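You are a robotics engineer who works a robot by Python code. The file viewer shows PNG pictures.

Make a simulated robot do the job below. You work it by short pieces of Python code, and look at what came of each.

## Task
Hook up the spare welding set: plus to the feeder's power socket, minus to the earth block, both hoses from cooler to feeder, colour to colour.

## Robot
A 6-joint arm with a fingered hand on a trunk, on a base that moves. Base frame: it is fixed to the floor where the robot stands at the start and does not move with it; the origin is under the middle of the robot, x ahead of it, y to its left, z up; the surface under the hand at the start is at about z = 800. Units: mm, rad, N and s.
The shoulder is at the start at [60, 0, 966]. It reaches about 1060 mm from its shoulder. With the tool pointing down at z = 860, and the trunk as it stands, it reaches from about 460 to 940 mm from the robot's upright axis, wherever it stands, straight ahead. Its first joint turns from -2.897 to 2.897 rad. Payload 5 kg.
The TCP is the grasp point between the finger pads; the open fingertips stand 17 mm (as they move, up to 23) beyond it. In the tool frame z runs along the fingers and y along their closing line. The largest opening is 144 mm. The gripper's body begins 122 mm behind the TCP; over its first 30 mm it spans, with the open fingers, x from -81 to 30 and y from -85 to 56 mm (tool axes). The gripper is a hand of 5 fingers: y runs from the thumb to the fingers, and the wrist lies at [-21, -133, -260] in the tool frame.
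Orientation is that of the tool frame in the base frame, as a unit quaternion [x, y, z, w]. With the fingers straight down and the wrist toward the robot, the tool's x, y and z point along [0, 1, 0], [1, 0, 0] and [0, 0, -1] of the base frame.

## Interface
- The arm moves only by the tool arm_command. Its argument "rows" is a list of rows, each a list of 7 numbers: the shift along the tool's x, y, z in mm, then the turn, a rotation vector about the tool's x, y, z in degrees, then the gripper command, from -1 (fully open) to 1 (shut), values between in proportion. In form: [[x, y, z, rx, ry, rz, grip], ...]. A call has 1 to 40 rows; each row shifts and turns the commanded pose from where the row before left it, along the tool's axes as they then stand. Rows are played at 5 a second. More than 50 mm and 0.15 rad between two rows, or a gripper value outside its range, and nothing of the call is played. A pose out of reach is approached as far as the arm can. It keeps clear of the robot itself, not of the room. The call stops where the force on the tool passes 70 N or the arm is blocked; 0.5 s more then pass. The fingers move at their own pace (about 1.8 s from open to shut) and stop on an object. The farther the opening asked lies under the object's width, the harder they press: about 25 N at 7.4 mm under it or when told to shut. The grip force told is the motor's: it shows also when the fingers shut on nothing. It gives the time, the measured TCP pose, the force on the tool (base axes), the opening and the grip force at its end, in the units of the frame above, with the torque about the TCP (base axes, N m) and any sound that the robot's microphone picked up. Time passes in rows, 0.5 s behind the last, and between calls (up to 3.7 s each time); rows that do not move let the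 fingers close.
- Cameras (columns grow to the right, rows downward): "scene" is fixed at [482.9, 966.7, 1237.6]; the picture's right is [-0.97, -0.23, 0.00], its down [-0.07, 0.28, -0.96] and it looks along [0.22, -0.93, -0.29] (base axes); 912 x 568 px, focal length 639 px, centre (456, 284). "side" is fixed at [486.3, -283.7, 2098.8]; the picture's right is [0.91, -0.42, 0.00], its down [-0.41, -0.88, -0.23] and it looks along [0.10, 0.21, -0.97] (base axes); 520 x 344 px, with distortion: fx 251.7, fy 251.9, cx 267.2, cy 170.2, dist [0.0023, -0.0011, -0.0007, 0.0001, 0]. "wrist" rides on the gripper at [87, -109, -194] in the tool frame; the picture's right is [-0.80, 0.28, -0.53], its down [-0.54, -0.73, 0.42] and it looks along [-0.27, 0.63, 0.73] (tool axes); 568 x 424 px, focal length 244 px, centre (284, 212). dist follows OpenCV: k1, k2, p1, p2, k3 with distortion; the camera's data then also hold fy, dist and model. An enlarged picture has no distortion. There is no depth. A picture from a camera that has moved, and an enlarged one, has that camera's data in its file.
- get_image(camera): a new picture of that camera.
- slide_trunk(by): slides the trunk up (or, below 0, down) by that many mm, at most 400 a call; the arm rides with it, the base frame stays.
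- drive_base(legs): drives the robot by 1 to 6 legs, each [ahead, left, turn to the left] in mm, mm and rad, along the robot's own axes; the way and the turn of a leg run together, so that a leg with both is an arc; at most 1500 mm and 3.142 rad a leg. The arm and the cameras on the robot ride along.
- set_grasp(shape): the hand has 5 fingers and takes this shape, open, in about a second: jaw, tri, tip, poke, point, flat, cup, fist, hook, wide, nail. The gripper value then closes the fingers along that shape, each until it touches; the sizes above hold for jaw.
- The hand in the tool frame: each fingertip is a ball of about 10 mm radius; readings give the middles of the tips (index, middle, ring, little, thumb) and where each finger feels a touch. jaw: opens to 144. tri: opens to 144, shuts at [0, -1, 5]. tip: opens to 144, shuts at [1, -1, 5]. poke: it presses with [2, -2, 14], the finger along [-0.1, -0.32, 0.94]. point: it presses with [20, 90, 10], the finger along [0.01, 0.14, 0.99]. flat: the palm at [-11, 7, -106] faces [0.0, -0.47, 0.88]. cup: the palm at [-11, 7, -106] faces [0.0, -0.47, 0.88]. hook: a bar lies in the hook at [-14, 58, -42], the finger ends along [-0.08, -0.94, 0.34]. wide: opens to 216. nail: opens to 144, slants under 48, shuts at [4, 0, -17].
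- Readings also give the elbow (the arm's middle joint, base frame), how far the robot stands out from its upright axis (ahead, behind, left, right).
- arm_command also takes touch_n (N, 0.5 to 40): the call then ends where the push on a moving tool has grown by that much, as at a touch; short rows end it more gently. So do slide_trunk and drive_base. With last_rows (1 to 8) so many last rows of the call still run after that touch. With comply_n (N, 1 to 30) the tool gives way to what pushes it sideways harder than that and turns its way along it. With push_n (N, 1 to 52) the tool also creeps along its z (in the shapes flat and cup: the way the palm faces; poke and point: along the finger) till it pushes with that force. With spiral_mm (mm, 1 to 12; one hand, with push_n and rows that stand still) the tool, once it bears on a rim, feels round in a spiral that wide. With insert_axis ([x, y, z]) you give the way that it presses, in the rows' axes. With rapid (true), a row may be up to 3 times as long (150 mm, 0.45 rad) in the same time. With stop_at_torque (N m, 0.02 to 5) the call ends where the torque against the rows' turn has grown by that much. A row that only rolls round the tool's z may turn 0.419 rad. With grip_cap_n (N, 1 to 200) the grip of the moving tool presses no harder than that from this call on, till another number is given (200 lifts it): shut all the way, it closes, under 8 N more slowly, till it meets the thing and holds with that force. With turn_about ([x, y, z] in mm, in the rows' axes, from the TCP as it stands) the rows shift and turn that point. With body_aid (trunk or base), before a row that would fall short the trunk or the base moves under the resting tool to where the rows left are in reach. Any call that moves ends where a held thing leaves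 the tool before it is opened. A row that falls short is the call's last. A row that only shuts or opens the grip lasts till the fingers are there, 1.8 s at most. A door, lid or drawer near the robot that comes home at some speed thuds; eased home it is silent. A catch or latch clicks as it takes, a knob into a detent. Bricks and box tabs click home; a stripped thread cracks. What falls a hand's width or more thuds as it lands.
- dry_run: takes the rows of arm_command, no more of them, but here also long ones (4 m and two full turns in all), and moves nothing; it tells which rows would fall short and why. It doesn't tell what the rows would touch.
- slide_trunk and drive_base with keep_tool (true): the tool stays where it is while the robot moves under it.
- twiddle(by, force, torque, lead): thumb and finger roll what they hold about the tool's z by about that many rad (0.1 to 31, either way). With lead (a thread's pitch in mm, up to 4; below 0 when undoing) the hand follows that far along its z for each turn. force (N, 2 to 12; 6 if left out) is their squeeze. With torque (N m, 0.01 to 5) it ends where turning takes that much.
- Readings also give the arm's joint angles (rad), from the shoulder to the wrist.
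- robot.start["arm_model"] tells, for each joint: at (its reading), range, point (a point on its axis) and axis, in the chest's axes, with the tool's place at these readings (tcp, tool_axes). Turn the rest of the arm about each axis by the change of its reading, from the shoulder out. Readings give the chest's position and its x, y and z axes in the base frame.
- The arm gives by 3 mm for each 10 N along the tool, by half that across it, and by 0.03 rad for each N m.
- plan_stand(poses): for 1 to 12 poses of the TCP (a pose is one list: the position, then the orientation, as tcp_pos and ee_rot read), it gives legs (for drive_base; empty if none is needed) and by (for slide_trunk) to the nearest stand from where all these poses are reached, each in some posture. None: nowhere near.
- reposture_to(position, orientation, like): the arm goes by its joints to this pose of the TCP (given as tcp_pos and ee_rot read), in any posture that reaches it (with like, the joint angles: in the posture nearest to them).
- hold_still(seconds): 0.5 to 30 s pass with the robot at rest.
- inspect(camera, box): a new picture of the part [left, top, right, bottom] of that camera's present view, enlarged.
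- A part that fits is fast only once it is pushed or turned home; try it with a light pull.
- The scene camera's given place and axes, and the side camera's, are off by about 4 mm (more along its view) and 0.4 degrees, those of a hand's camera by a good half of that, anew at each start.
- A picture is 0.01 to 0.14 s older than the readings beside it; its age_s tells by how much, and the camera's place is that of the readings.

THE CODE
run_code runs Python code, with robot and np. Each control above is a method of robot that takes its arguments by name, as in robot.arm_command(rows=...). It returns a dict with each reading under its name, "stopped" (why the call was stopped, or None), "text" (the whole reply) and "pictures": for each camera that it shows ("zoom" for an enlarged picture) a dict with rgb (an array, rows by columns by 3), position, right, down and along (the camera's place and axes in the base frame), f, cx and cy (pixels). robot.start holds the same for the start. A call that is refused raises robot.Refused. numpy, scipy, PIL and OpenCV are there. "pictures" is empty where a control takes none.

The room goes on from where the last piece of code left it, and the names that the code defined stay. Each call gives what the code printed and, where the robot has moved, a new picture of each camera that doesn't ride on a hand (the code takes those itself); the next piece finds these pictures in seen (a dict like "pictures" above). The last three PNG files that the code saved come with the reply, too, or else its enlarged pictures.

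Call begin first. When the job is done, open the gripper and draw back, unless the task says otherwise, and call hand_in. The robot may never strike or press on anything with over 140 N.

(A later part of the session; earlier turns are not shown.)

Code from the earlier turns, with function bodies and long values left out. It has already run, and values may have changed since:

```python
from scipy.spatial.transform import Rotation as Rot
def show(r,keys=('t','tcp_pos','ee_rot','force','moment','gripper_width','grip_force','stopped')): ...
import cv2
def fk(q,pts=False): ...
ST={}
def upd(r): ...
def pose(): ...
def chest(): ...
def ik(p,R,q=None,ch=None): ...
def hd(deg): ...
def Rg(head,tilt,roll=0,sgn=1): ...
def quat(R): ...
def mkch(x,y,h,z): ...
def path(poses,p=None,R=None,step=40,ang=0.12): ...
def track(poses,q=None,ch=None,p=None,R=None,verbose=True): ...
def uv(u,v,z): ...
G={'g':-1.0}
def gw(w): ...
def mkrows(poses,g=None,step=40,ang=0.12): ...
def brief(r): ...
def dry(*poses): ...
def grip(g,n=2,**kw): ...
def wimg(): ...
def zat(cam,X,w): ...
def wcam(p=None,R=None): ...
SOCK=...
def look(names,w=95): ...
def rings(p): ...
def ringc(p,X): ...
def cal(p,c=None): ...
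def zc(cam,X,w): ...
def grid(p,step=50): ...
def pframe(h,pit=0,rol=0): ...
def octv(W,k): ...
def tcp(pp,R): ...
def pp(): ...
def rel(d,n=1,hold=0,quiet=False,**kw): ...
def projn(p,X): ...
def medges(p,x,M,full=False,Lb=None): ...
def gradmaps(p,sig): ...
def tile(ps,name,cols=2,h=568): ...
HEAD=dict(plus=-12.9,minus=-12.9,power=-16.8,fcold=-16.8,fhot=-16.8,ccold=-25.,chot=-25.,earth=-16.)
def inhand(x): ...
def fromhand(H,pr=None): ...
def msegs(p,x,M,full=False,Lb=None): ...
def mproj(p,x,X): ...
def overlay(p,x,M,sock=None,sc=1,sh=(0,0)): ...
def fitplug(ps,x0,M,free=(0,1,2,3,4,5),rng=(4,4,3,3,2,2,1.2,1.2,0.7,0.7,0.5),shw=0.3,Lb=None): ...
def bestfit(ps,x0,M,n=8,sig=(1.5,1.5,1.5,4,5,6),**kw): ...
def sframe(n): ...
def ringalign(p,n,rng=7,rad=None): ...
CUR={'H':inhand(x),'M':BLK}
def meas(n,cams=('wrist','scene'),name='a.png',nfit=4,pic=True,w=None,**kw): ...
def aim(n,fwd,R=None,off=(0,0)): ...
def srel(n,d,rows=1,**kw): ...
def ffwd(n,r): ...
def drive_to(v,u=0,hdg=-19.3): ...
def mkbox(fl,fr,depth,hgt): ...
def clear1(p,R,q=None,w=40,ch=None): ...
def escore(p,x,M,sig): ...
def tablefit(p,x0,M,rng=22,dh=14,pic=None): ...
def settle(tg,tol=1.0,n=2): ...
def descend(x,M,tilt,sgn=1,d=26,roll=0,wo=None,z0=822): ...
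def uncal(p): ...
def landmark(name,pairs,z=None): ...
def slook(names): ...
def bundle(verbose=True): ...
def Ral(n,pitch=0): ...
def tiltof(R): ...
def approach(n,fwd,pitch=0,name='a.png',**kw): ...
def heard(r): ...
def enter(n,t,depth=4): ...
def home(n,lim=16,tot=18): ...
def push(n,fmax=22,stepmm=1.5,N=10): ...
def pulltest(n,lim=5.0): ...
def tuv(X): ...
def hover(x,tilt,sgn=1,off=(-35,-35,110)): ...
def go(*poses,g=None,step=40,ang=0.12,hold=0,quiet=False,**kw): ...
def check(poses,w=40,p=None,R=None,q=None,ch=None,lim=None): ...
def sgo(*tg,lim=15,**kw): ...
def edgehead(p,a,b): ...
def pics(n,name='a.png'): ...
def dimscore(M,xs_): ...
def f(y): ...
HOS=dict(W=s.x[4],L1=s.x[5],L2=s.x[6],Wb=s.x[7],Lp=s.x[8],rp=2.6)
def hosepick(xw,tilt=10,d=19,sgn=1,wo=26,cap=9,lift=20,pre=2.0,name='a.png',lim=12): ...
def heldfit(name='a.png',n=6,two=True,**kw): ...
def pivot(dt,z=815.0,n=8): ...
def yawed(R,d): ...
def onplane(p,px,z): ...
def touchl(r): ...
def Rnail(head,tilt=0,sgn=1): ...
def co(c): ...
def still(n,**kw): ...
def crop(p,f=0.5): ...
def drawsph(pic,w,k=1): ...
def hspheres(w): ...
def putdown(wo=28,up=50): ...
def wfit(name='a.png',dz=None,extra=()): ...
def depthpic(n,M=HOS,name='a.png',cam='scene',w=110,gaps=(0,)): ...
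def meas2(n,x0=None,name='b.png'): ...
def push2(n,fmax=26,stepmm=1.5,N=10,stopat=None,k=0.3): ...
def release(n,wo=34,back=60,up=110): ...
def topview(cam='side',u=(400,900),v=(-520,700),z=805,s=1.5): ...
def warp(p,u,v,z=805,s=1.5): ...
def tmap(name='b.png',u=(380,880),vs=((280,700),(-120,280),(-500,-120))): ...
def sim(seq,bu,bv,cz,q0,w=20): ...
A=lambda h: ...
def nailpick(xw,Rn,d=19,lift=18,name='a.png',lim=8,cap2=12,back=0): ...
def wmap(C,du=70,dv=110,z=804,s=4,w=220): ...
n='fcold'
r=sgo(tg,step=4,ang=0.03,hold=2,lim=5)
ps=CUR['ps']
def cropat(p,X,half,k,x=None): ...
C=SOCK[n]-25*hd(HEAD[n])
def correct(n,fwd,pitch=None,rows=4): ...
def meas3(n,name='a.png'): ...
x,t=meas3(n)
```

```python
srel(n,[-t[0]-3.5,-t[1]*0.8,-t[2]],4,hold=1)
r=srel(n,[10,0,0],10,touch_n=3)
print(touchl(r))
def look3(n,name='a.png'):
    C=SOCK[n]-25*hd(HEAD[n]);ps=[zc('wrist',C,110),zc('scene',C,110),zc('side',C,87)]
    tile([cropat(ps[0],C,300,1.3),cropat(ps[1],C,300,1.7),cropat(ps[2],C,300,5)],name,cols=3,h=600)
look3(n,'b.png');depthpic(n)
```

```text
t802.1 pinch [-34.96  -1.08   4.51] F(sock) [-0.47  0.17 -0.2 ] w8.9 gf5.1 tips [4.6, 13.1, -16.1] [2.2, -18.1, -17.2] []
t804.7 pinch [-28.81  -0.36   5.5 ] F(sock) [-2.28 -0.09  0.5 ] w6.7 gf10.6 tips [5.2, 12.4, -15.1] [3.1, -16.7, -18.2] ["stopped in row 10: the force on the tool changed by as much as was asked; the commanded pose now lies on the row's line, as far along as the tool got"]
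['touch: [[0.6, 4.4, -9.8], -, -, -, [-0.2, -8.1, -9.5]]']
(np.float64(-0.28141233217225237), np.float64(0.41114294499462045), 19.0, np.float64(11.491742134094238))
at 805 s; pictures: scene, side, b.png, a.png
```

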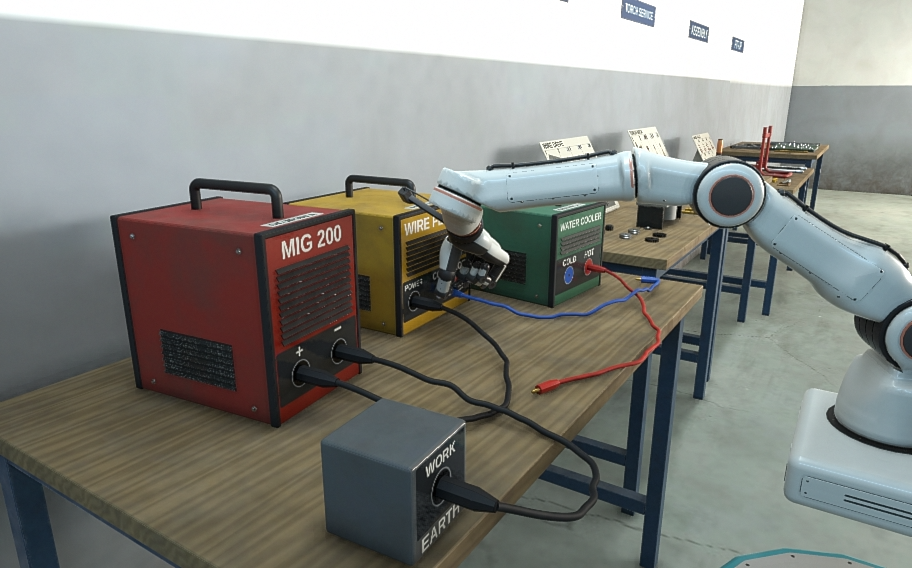

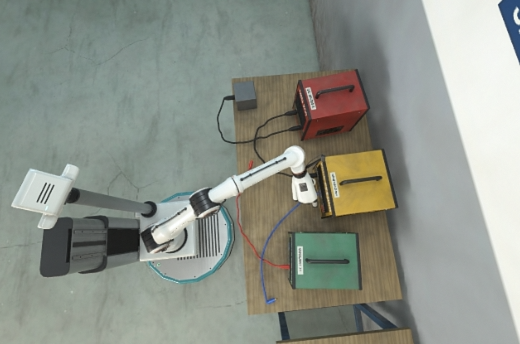

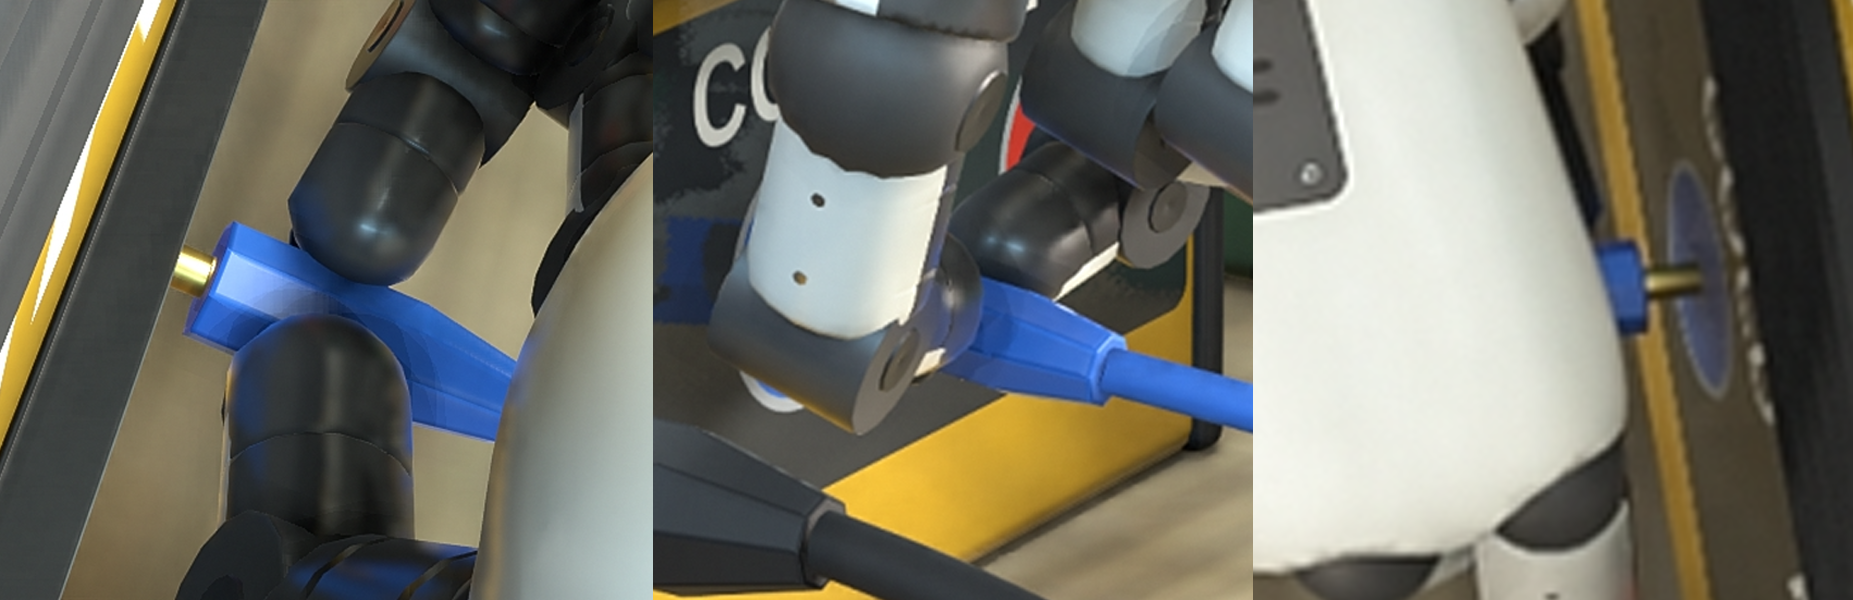

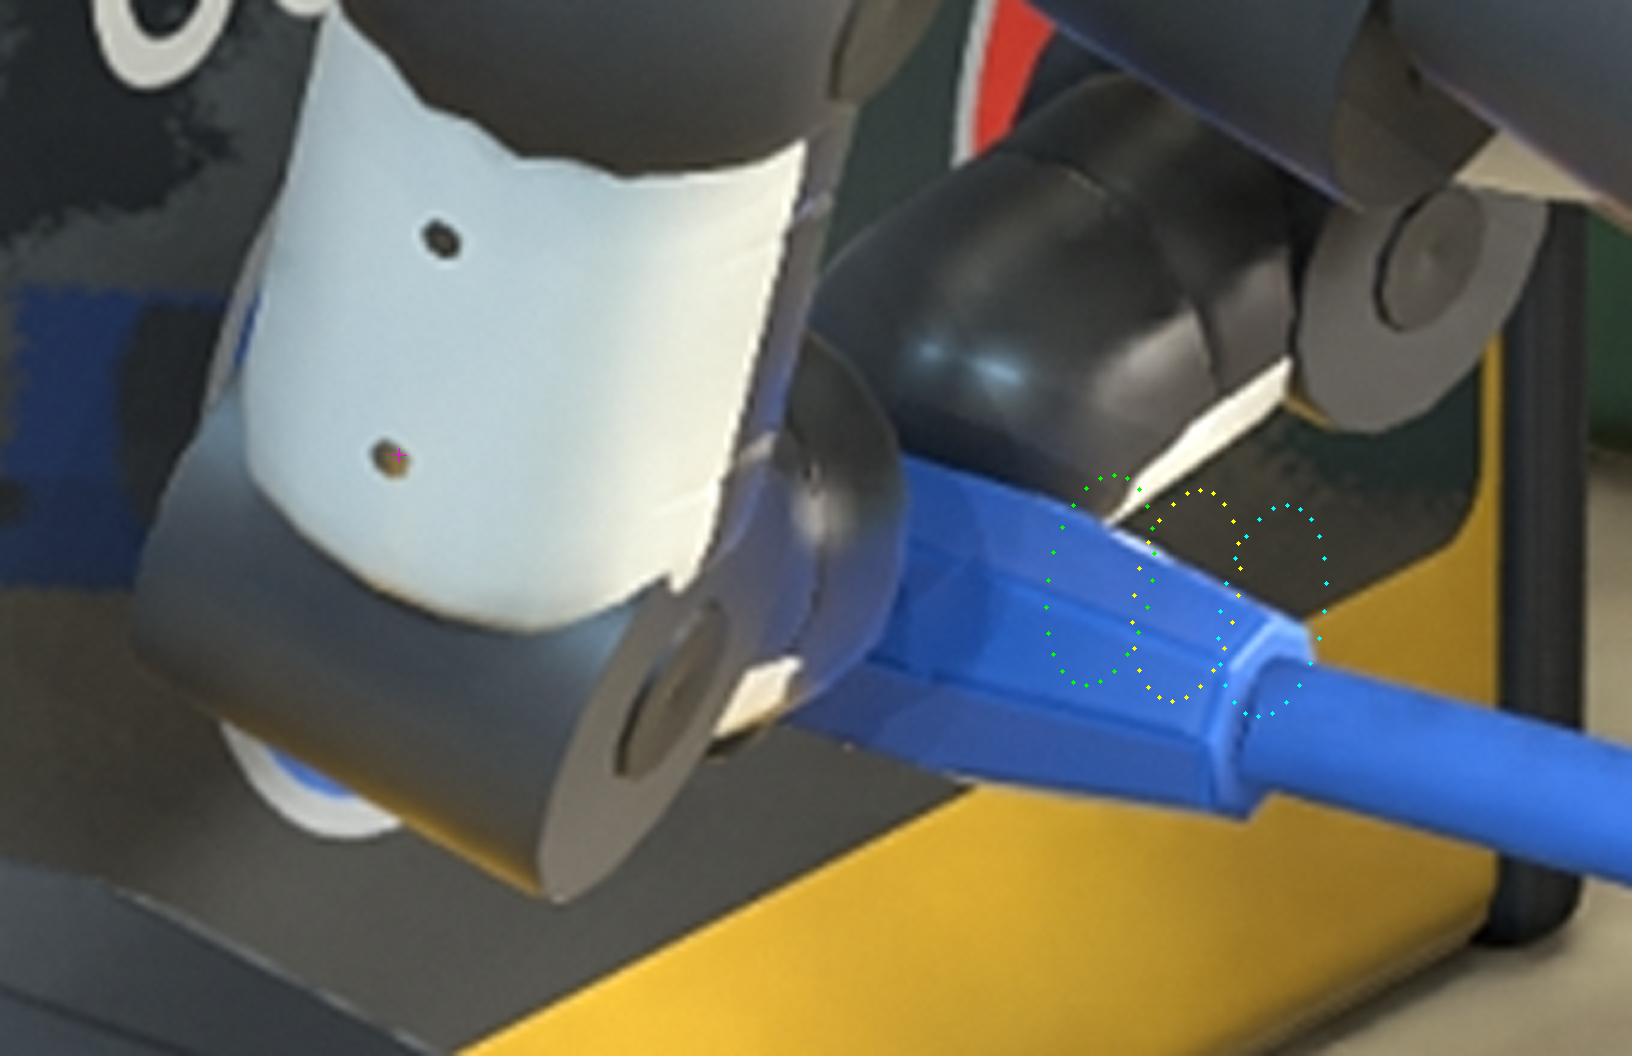

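```python
r=srel(n,[0.8,0,3.4],4,hold=3);print(touchl(r))
look3(n,'b.png');depthpic(n)
```

```text
t806.1 pinch [-26.52  -1.56   8.21] F(sock) [-2.86  1.09 -1.7 ] w5.3 gf11.7 tips [5.2, 12.4, -15.1] [3.6, -17.5, -18.3] ['mean force: [-2.17, 1.64, -1.97]']
['touch: [[2.5, 5.3, -10.4], -, -, -, [5.1, -9.0, -10.2]]']
(np.float64(-0.14449659508694931), np.float64(0.42356790663801186), 19.0, np.float64(14.227848052978516))
at 806 s; pictures: scene, side, b.png, a.png
```

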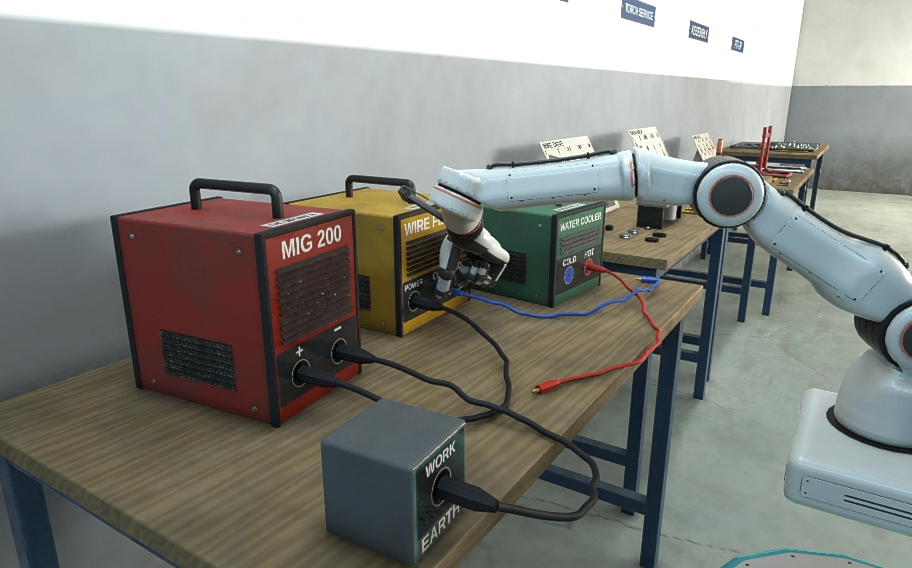

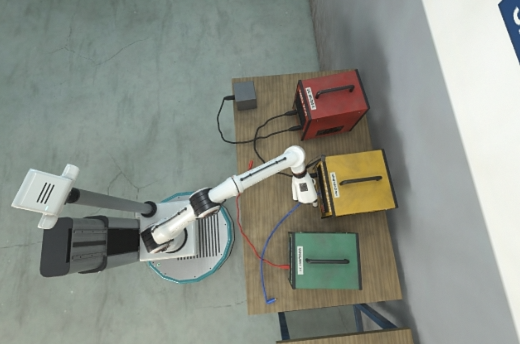

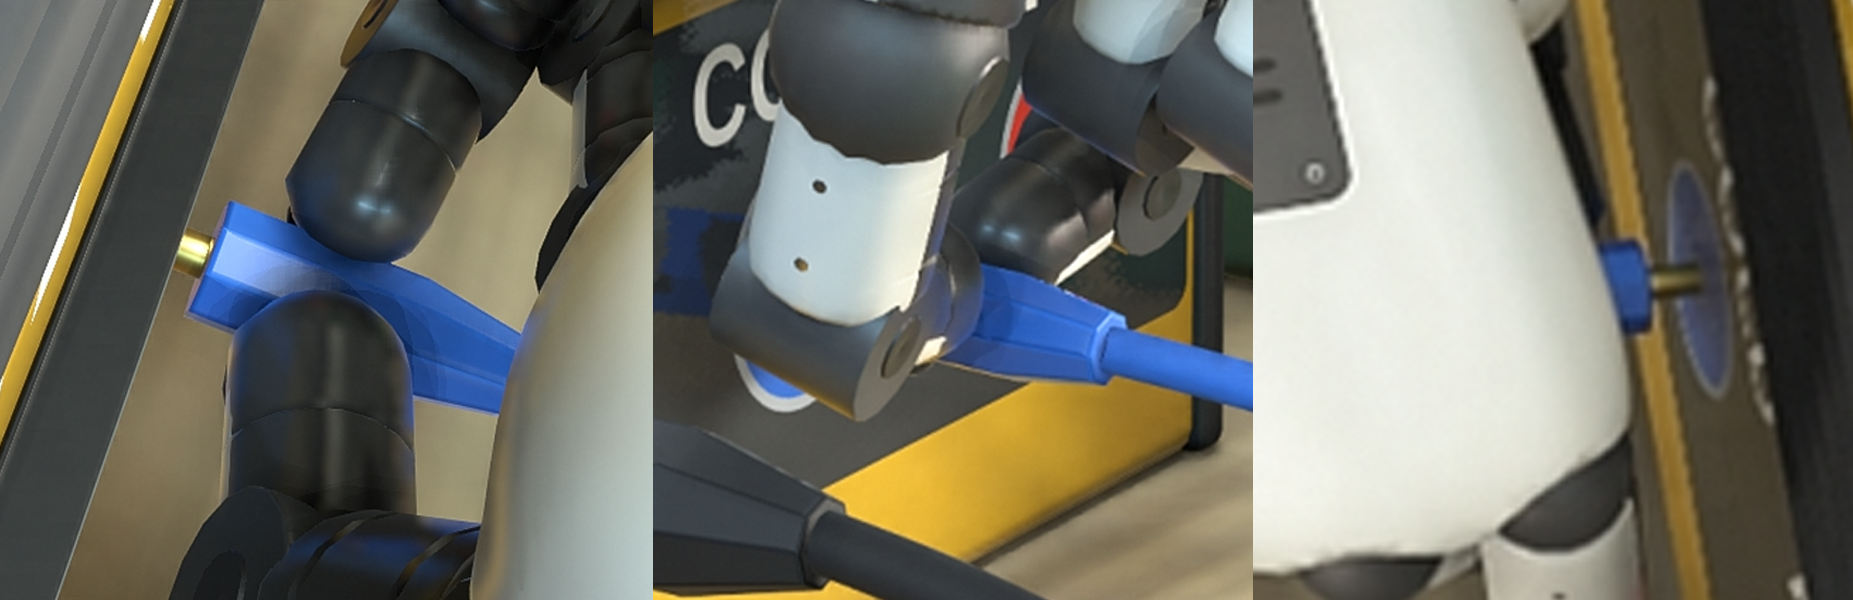

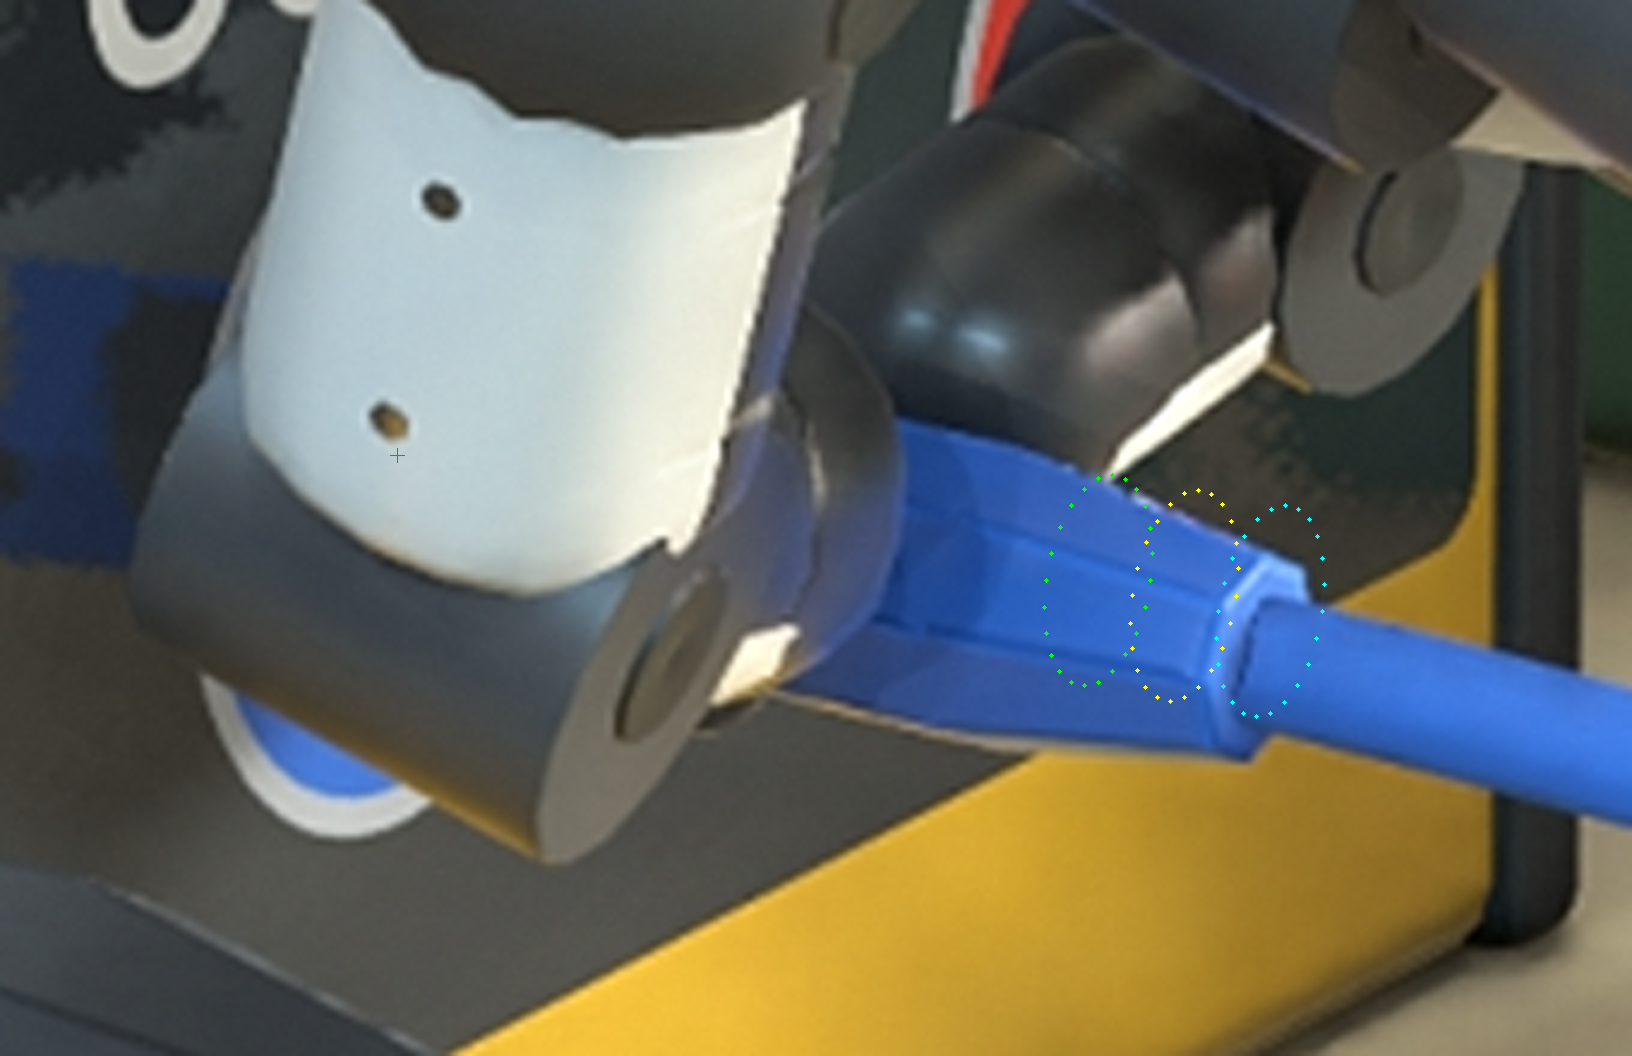

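```python
for i in range(5):
    r=srel(n,[1.1,0.15 if i<2 else 0,0],1,hold=2)
    if heard(r) or r['gripper_width']<4 or -ffwd(n,r)[0]>7.5: break
print(touchl(r));look3(n,'b.png');depthpic(n)
```

```text
t806.8 pinch [-27.39   1.21   7.31] F(sock) [-4.21  0.04 -0.5 ] w5.3 gf11.9 tips [5.2, 12.4, -15.1] [3.6, -17.5, -18.3] ['mean force: [-3.85, 1.53, -1.42]']
t807.5 pinch [-26.42   0.68   7.21] F(sock) [-2.78  0.17 -1.4 ] w5.3 gf12.1 tips [5.2, 12.4, -15.1] [3.6, -17.5, -18.3] ['mean force: [-2.8, 1.23, -1.43]']
t808.2 pinch [-25.44   0.57   7.11] F(sock) [-3.35 -0.01 -0.5 ] w5.3 gf11.5 tips [5.2, 12.4, -15.1] [3.9, -16.2, -18.3] ['mean force: [-3.97, 0.6, -0.84]']
t808.9 pinch [-23.66   0.67   8.81] F(sock) [-6.47  0.58 -1.  ] w5.3 gf11.9 tips [5.2, 12.4, -15.1] [3.9, -17.2, -17.7] ['mean force: [-5.03, 2.9, -1.08]']
t809.6 pinch [-23.33  -0.03   8.11] F(sock) [-8.23 -0.18 -0.1 ] w5.4 gf12.1 tips [5.2, 12.4, -15.1] [2.9, -14.9, -18.3] ['mean force: [-6.9, 2.89, -0.81]']
['touch: [[2.1, 5.4, -10.1], -, -, -, [3.5, -9.0, -9.3]]']
(np.float64(-0.14448384904262757), np.float64(0.42321676677797204), 19.0, np.float64(14.305063247680664))
at 810 s; pictures: scene, side, b.png, a.png
```

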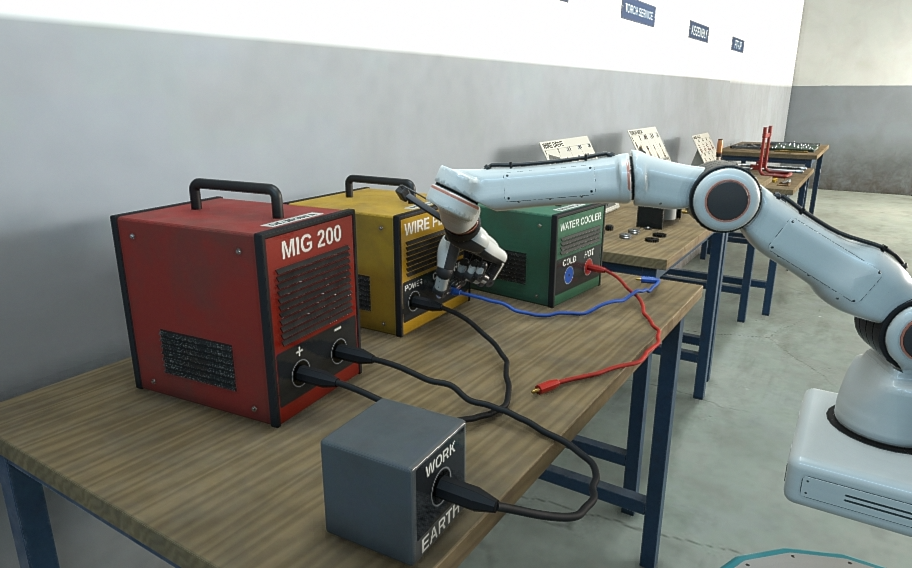

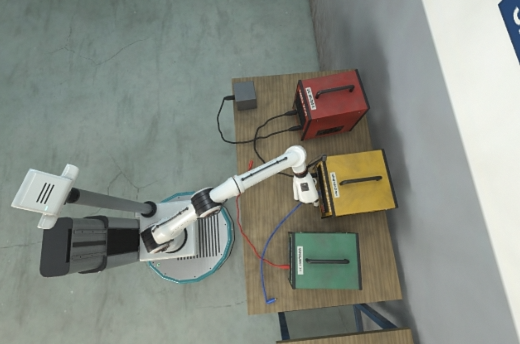

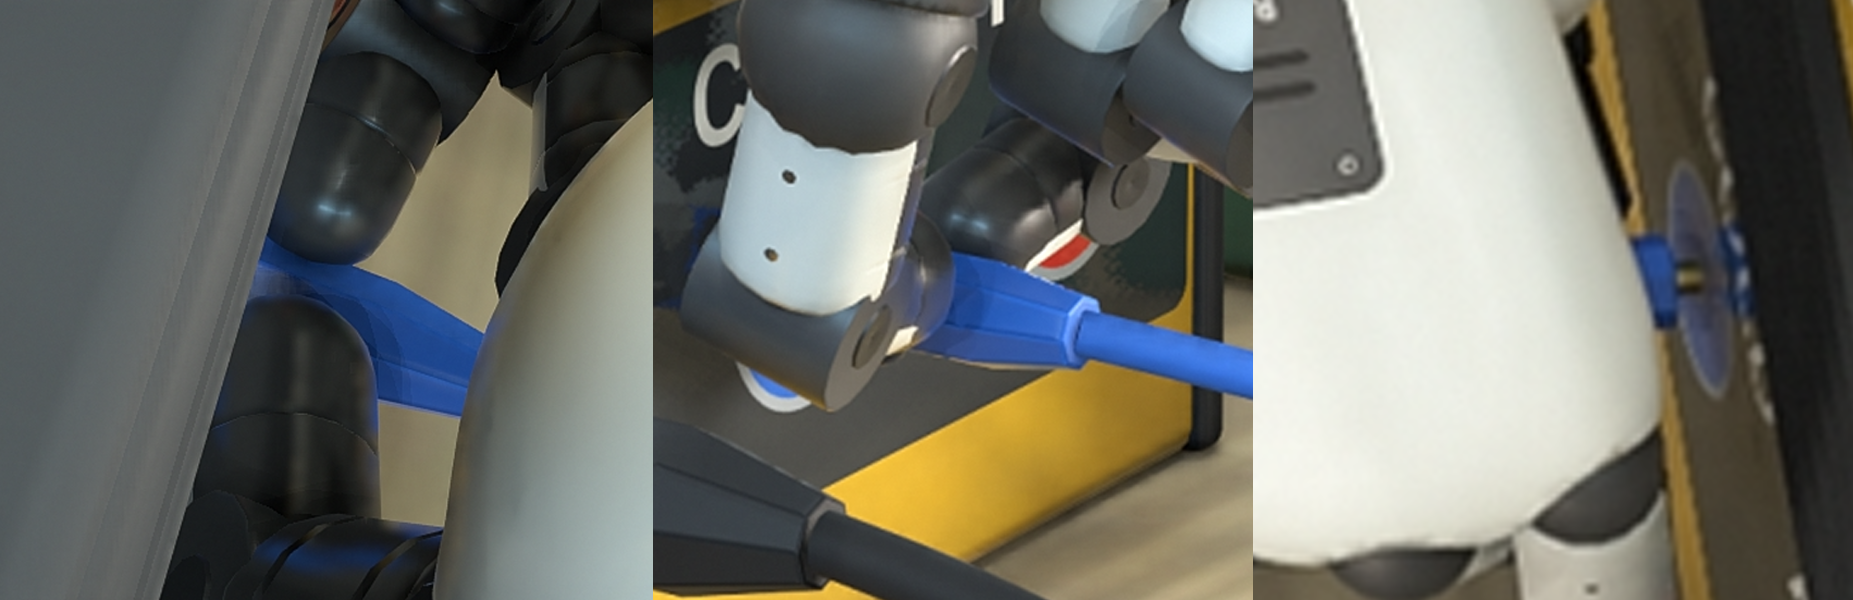

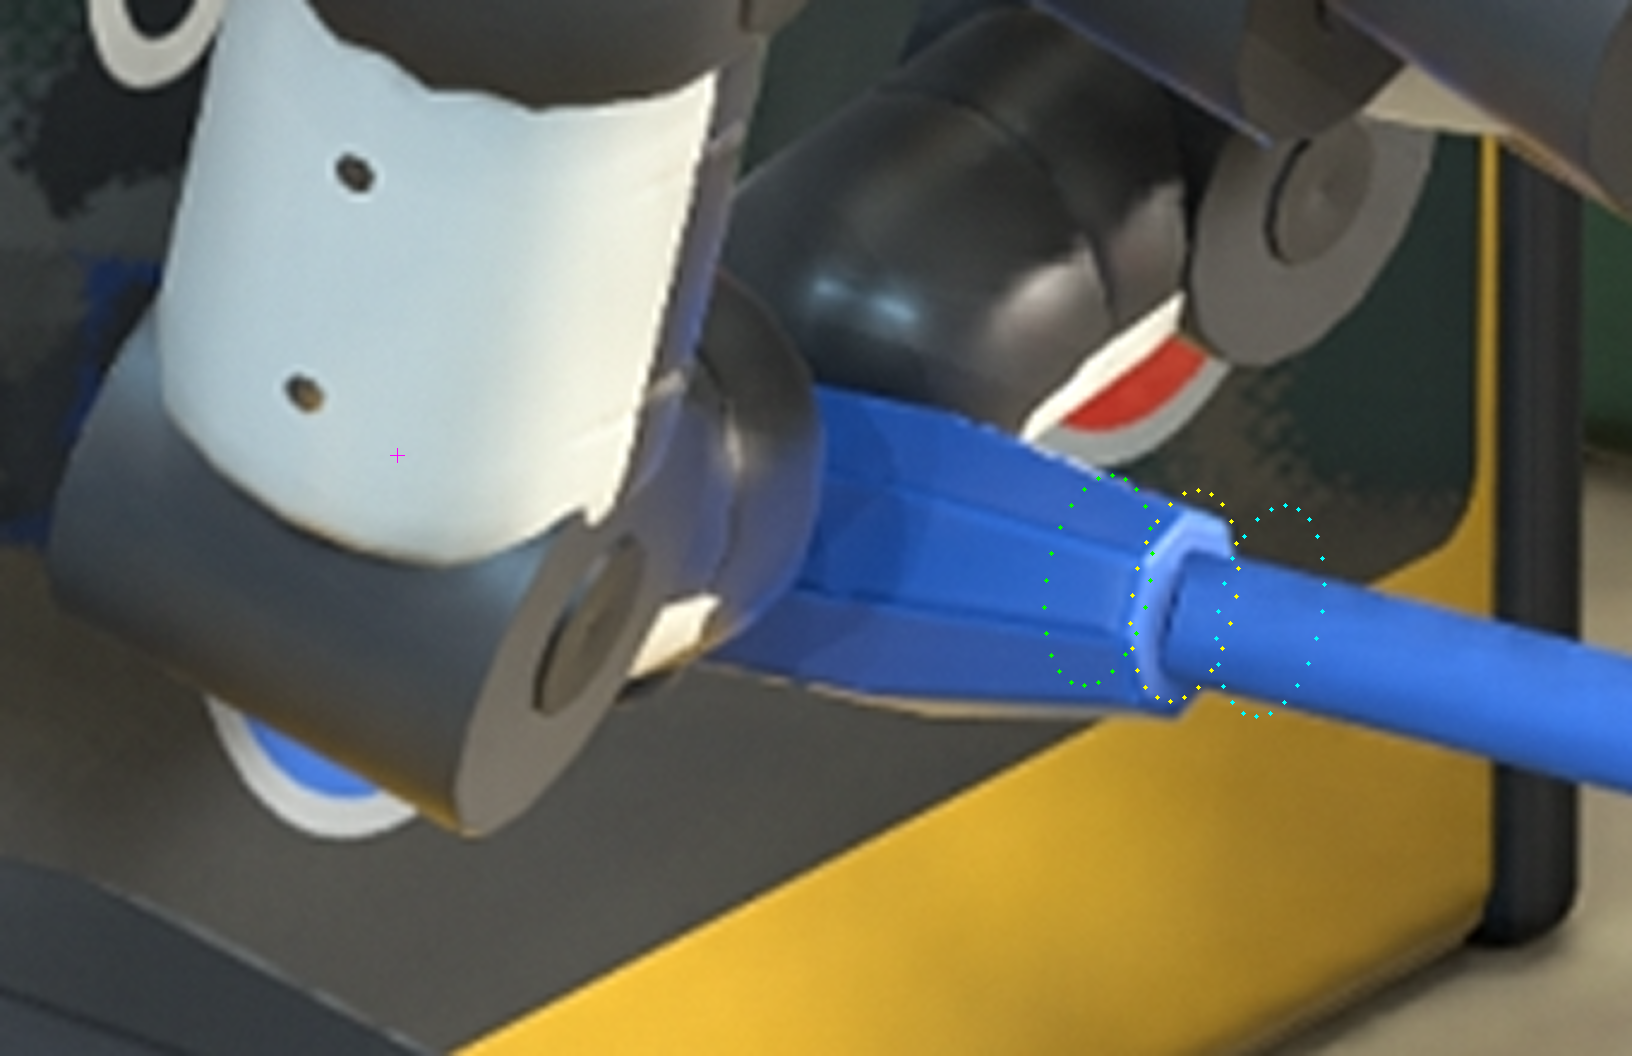

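```python
def regrip(n,fwd=-35,z=0.3,tilt=25,cap=20):
    f=ffwd(n,ST['last'])[0]
    if f<-1.5: srel(n,[f/2.8,0,0],2,hold=1)
    r=grip(gw(21),4)
    F=sframe(n);d=F.T@(pp()-SOCK[n]);R=pose()[1]
    R1=Rot.from_rotvec(F[:,1]*np.radians(-(tilt-tiltof(R)))).as_matrix()@R
    if abs(tiltof(R1)-tilt)>1: R1=Rot.from_rotvec(F[:,1]*np.radians(tilt-tiltof(R))).as_matrix()@R
    go(tcp(SOCK[n]+F@[fwd,d[1],z],R1),step=3,ang=0.03,hold=2,quiet=True)
    d2=F.T@(pp()-SOCK[n]);print('at',d2,'tilt %.1f'%tiltof(pose()[1]))
    if abs(d2[2]-z)>1.2 or abs(d2[0]-fwd)>1.5: srel(n,[fwd-d2[0],0,z-d2[2]],2,hold=1)
    look3(n,'c.png')
    r=grip(1.0,7,grip_cap_n=cap);print(touchl(r),r['fingertips'][0],r['fingertips'][4],ffwd(n,r))
regrip(n)
ok=push2(n,fmax=24,N=10,stopat=-25);print(ok,touchl(ST['last']));look3(n,'b.png');depthpic(n)
```

```text
t810.7 pinch [-24.03  -0.15   7.61] F(sock) [ 0.7   0.12 -0.9 ] w5.4 gf5.8 tips [5.2, 12.4, -15.1] [3.7, -16.7, -16.5] []
t812.6 p[ 778.2 -235.3  849.8] F[0.5, -0.3, 0.2] M[0.0, 0.02, 0.02] w21.4 gf0.1 q[-0.39  0.88  0.81 -1.32  1.78  1.62] stop:None ['mean force: [0.24, 0.13, -0.34]']
at [-34.52  -1.57   0.65] tilt 25.1
t816.3 p[ 769.4 -233.6  842.6] F[-0.5, 0.5, 0.3] M[-0.01, -0.01, -0.01] w10.2 gf20.3 q[-0.4   0.77  1.03 -1.3   1.62  1.84] stop:None ['mean force: [-0.3, 0.23, -0.06]', 'touch: [[4.8, 6.9, -15.5], -, -, -, [4.5, -7.5, -17.8]]']
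['touch: [[4.8, 6.9, -15.5], -, -, -, [4.5, -7.5, -17.8]]'] [3.6, 13.8, -16.6] [3.2, -16.4, -19.2] [-0.36  0.13 -0.06]
t817.2 pinch [-34.23  -1.16   0.15] F(sock) [-4.06 -0.44 -0.5 ] w10.3 gf19.7 tips [3.6, 13.8, -16.6] [3.2, -16.4, -19.2] ['mean force: [-3.69, 0.93, 0.07]']
t818.1 pinch [-34.77   0.24  -0.65] F(sock) [-8.99 -0.74  0.4 ] w10.8 gf19.7 tips [3.6, 13.8, -16.6] [1.8, -16.2, -19.3] ['mean force: [-7.44, 1.81, 0.17]']
t819.0 pinch [-33.81  -0.82  -0.05] F(sock) [-8.58 -0.71  0.5 ] w10.9 gf19.8 tips [3.6, 13.8, -16.6] [1.8, -16.2, -19.3] ['mean force: [-9.59, 2.11, 0.18]']
t819.9 pinch [-30.9   -0.74   0.55] F(sock) [-8.96 -0.52  0.4 ] w10.6 gf19.4 tips [3.6, 13.8, -16.6] [2.6, -16.6, -19.1] ['mean force: [-9.25, 2.97, 0.0]']
t820.8 pinch [-29.73  -0.47   0.15] F(sock) [-9.24 -0.61 -0.7 ] w10.6 gf19.7 tips [3.6, 13.8, -16.6] [2.6, -16.6, -19.1] ['mean force: [-8.67, 2.43, -0.01]', 'heard: snap']
True ['touch: [[4.3, 8.5, -16.1], -, -, -, [4.1, -8.4, -18.1]]']
(np.float64(-0.19847725219417411), np.float64(-0.03309600241694597), 19.0, np.float64(19.492076873779297))
at 821 s; pictures: scene, side, c.png, b.png, a.png
```

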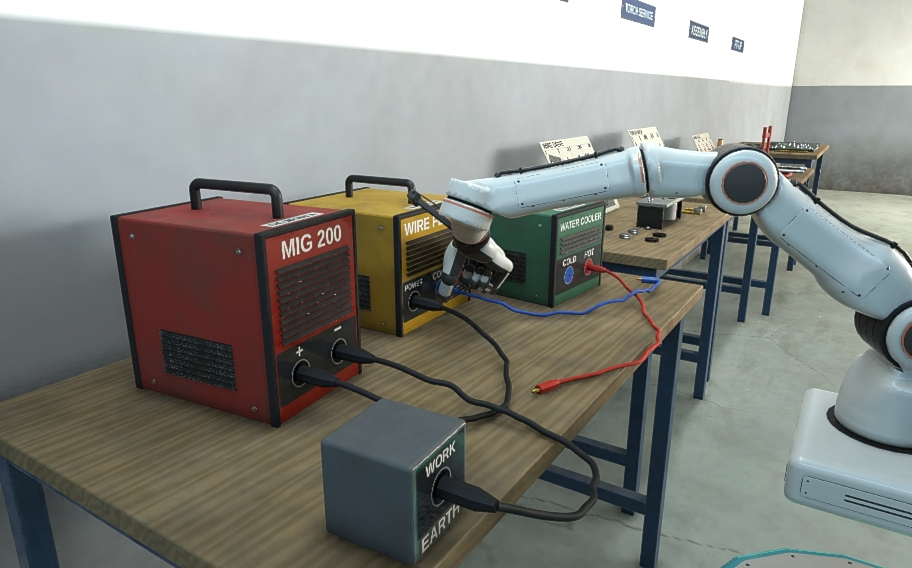

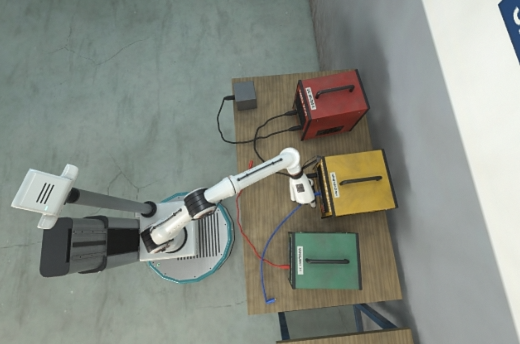

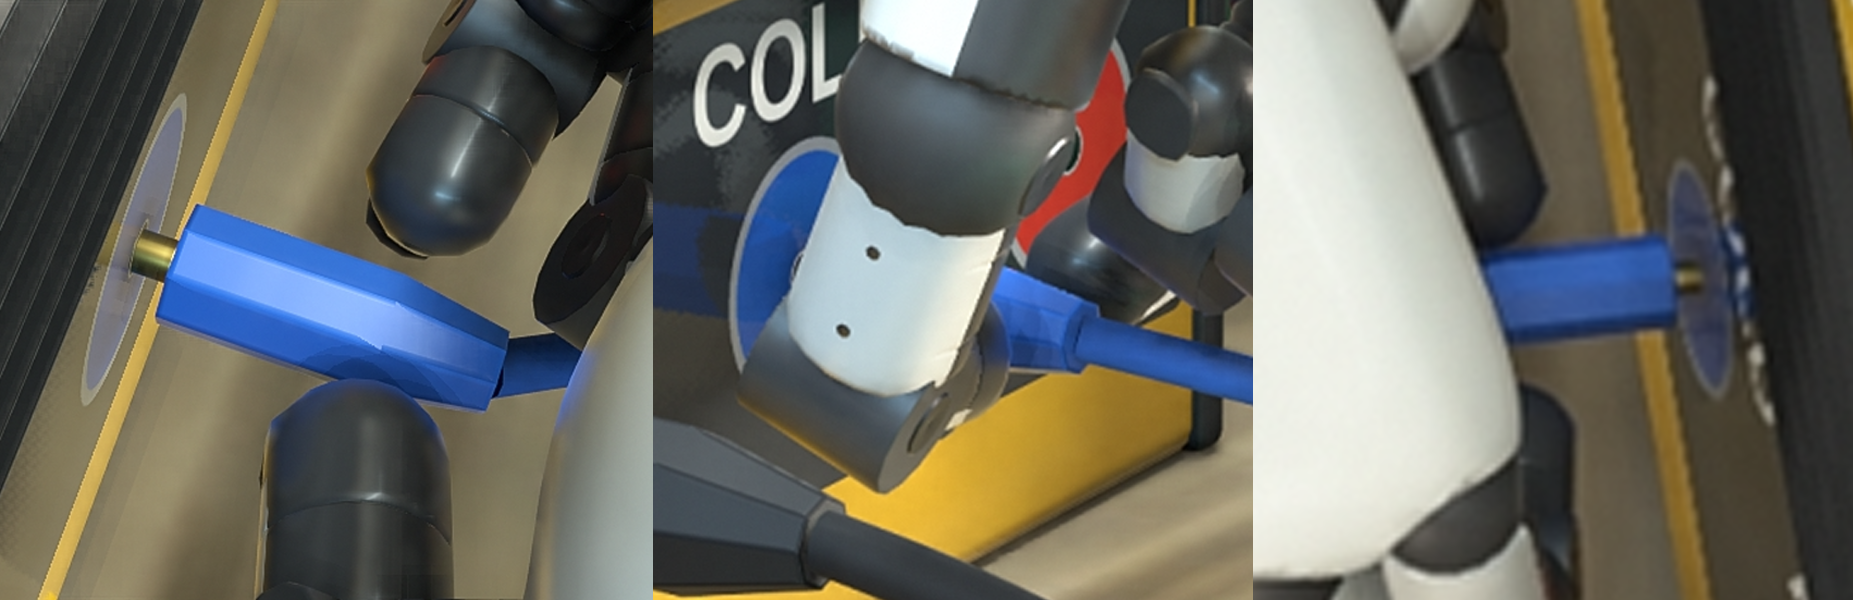

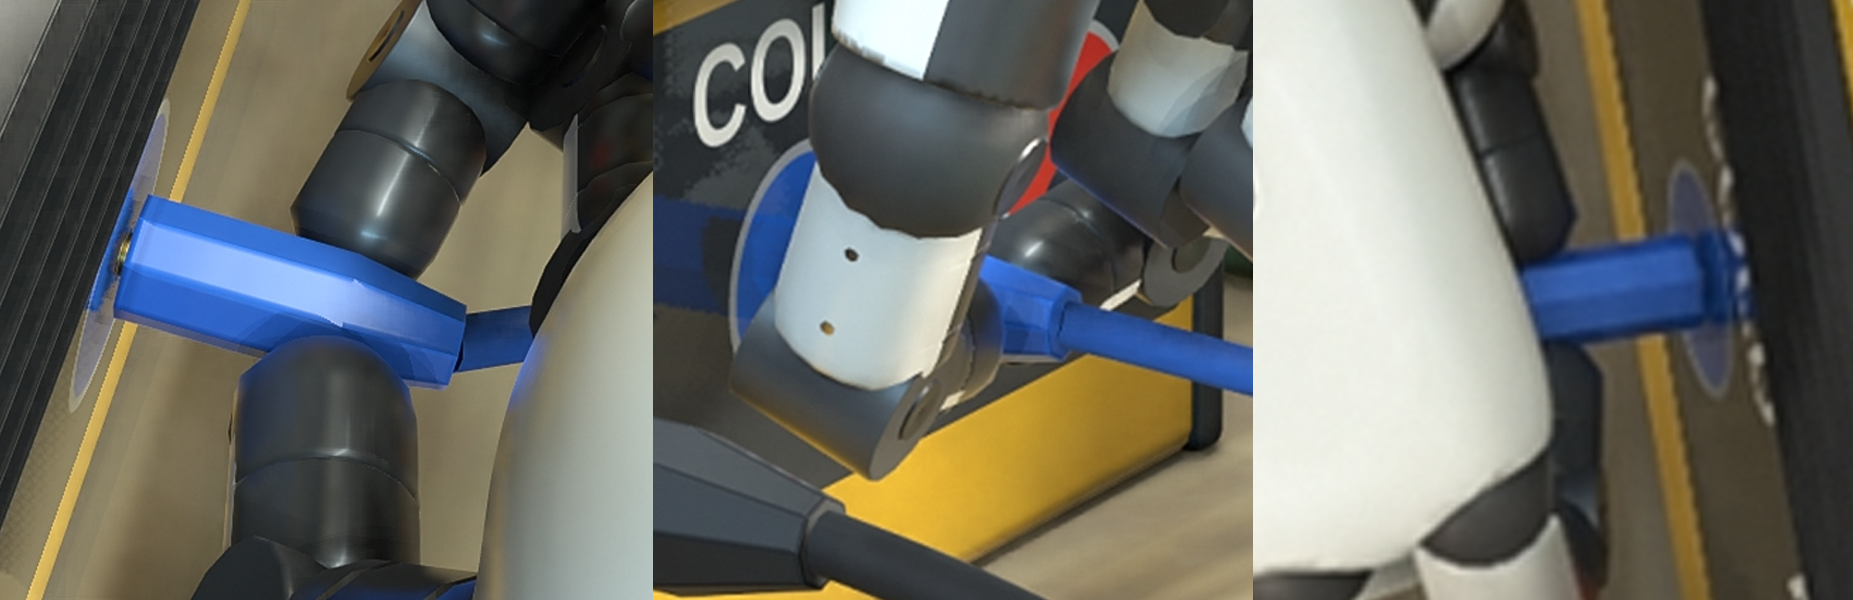

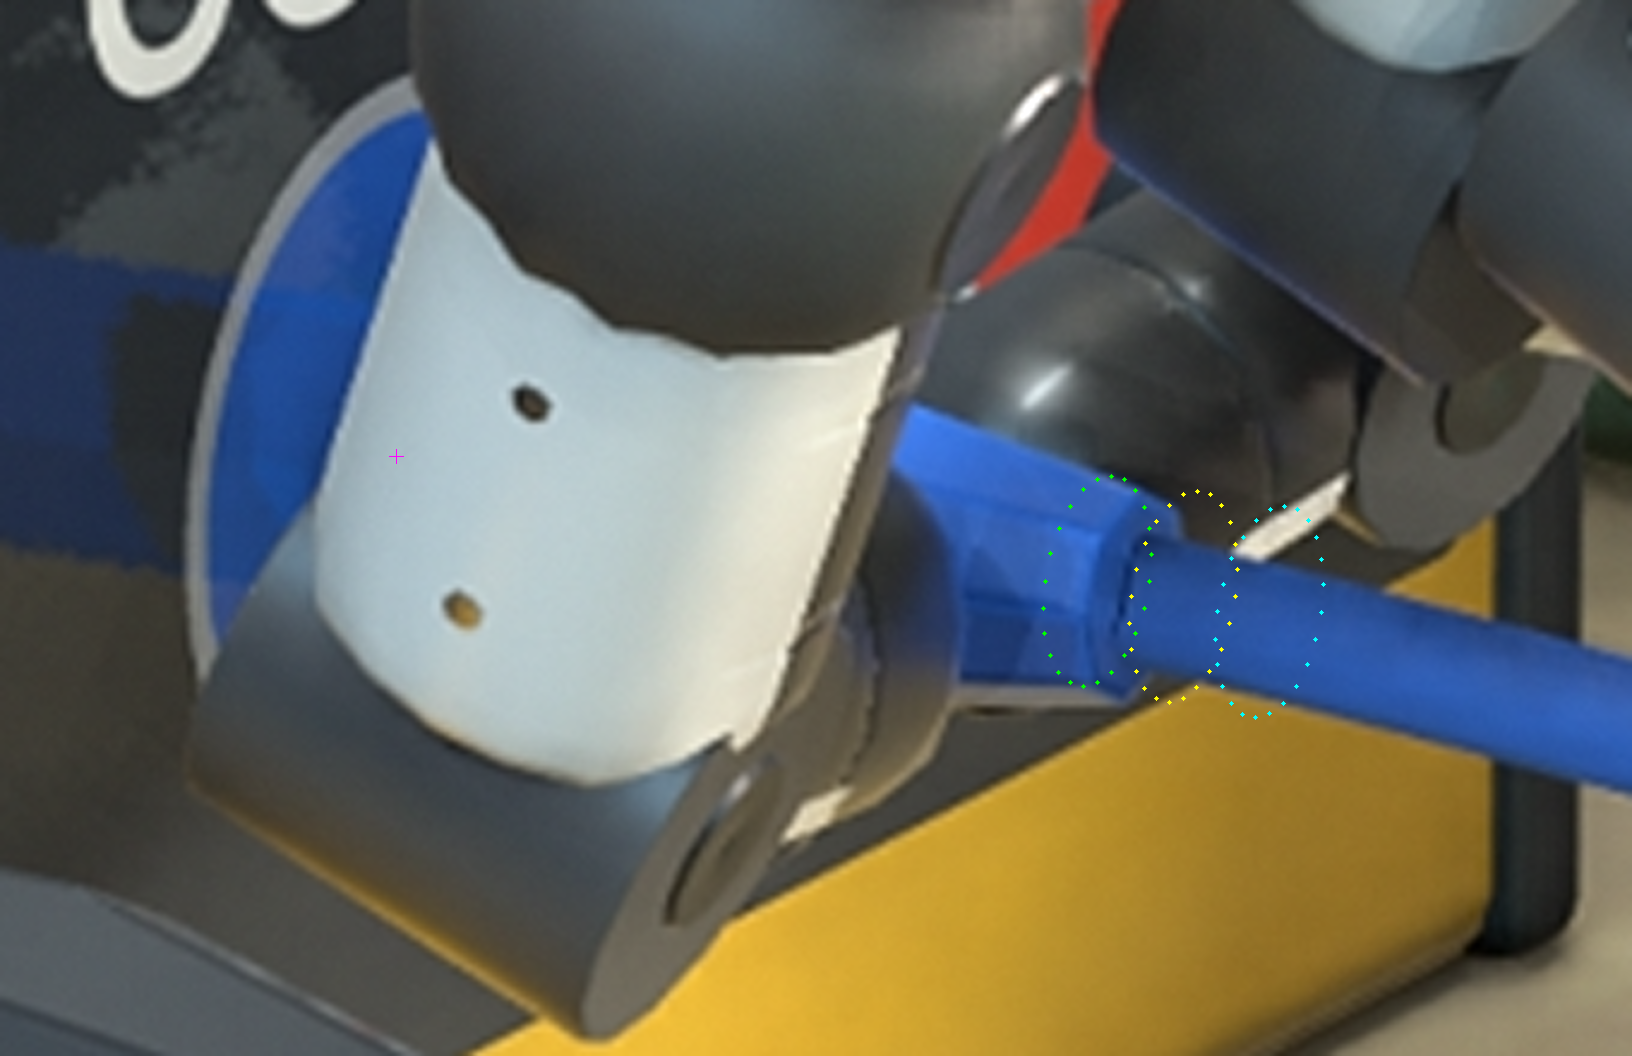

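```python
push2(n,fmax=16,N=5,stepmm=1.2)
print(pulltest(n,lim=4.5))
release(n,wo=30);depthpic(n,name='c.png');tmap()
```

```text
t821.7 pinch [-29.01  -0.87   0.25] F(sock) [-8.53 -1.22 -0.7 ] w10.6 gf19.6 tips [3.6, 13.8, -16.6] [2.6, -16.6, -19.1] ['mean force: [-8.56, 2.68, -0.33]']
t822.8 pinch [-29.44  -0.83   1.05] F(sock) [-13.51  -0.07  -0.2 ] w10.6 gf20.0 tips [3.6, 13.8, -16.6] [1.9, -16.6, -18.5] ['mean force: [-12.08, 3.99, 0.03]']
t823.7 pinch [-29.21  -0.55   1.05] F(sock) [-16.1    0.17   0.  ] w10.7 gf20.6 tips [3.6, 13.8, -16.6] [3.8, -16.0, -19.0] ['mean force: [-14.9, 5.08, 0.18]']
t824.6 pinch [-27.42  -0.9    0.95] F(sock) [-15.12   0.06  -1.1 ] w10.6 gf20.2 tips [3.6, 13.8, -16.6] [0.8, -16.7, -18.5] ['mean force: [-16.33, 5.88, -0.03]']
t825.7 pinch [-27.95  -0.09   1.55] F(sock) [2.15 2.15 0.5 ] w10.3 gf20.9 tips [3.6, 13.8, -16.6] [2.1, -16.7, -19.1] ['mean force: [2.2, 1.03, 0.26]']
t826.6 pinch [-29.79  -0.47   1.26] F(sock) [ 5.63  2.09 -0.3 ] w10.2 gf20.0 tips [3.6, 13.8, -16.6] [2.9, -15.5, -19.7] ['mean force: [5.45, 0.21, 0.83]']
pull 5.134379641967341 []
t827.5 pinch [-26.91  -0.29   1.46] F(sock) [ 0.89  2.17 -0.6 ] w10.2 gf20.2 tips [3.6, 13.8, -16.6] [2.2, -16.6, -19.5] ['mean force: [0.35, 1.74, 0.22]']
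True
t829.4 p[ 777.1 -235.4  843.4] F[0.3, -0.6, -0.1] M[-0.01, 0.03, 0.0] w30.6 gf0.1 q[-0.4   0.8   0.99 -1.3   1.64  1.82] stop:None ['mean force: [-0.11, 0.67, 0.03]']
t830.9 pinch [-53.77  -1.25  46.66] F(sock) [ 0.9   0.81 -0.6 ] w30.6 gf0.1 tips [2.2, 25.4, -16.1] [3.0, -27.1, -17.4] []
q [-0.43  0.51  1.2  -1.29  1.64  1.79] maxdq 0.06 ikerr 0.0 min|j6| 1.64 minj2 0.51 {'feed': (51, 'thb')}
(np.float64(-0.19848309286277083), np.float64(0.033207703864765105), 19.0, np.float64(58.81809997558594))
at 832 s; pictures: scene, side, a.png, c.png, b.png
```

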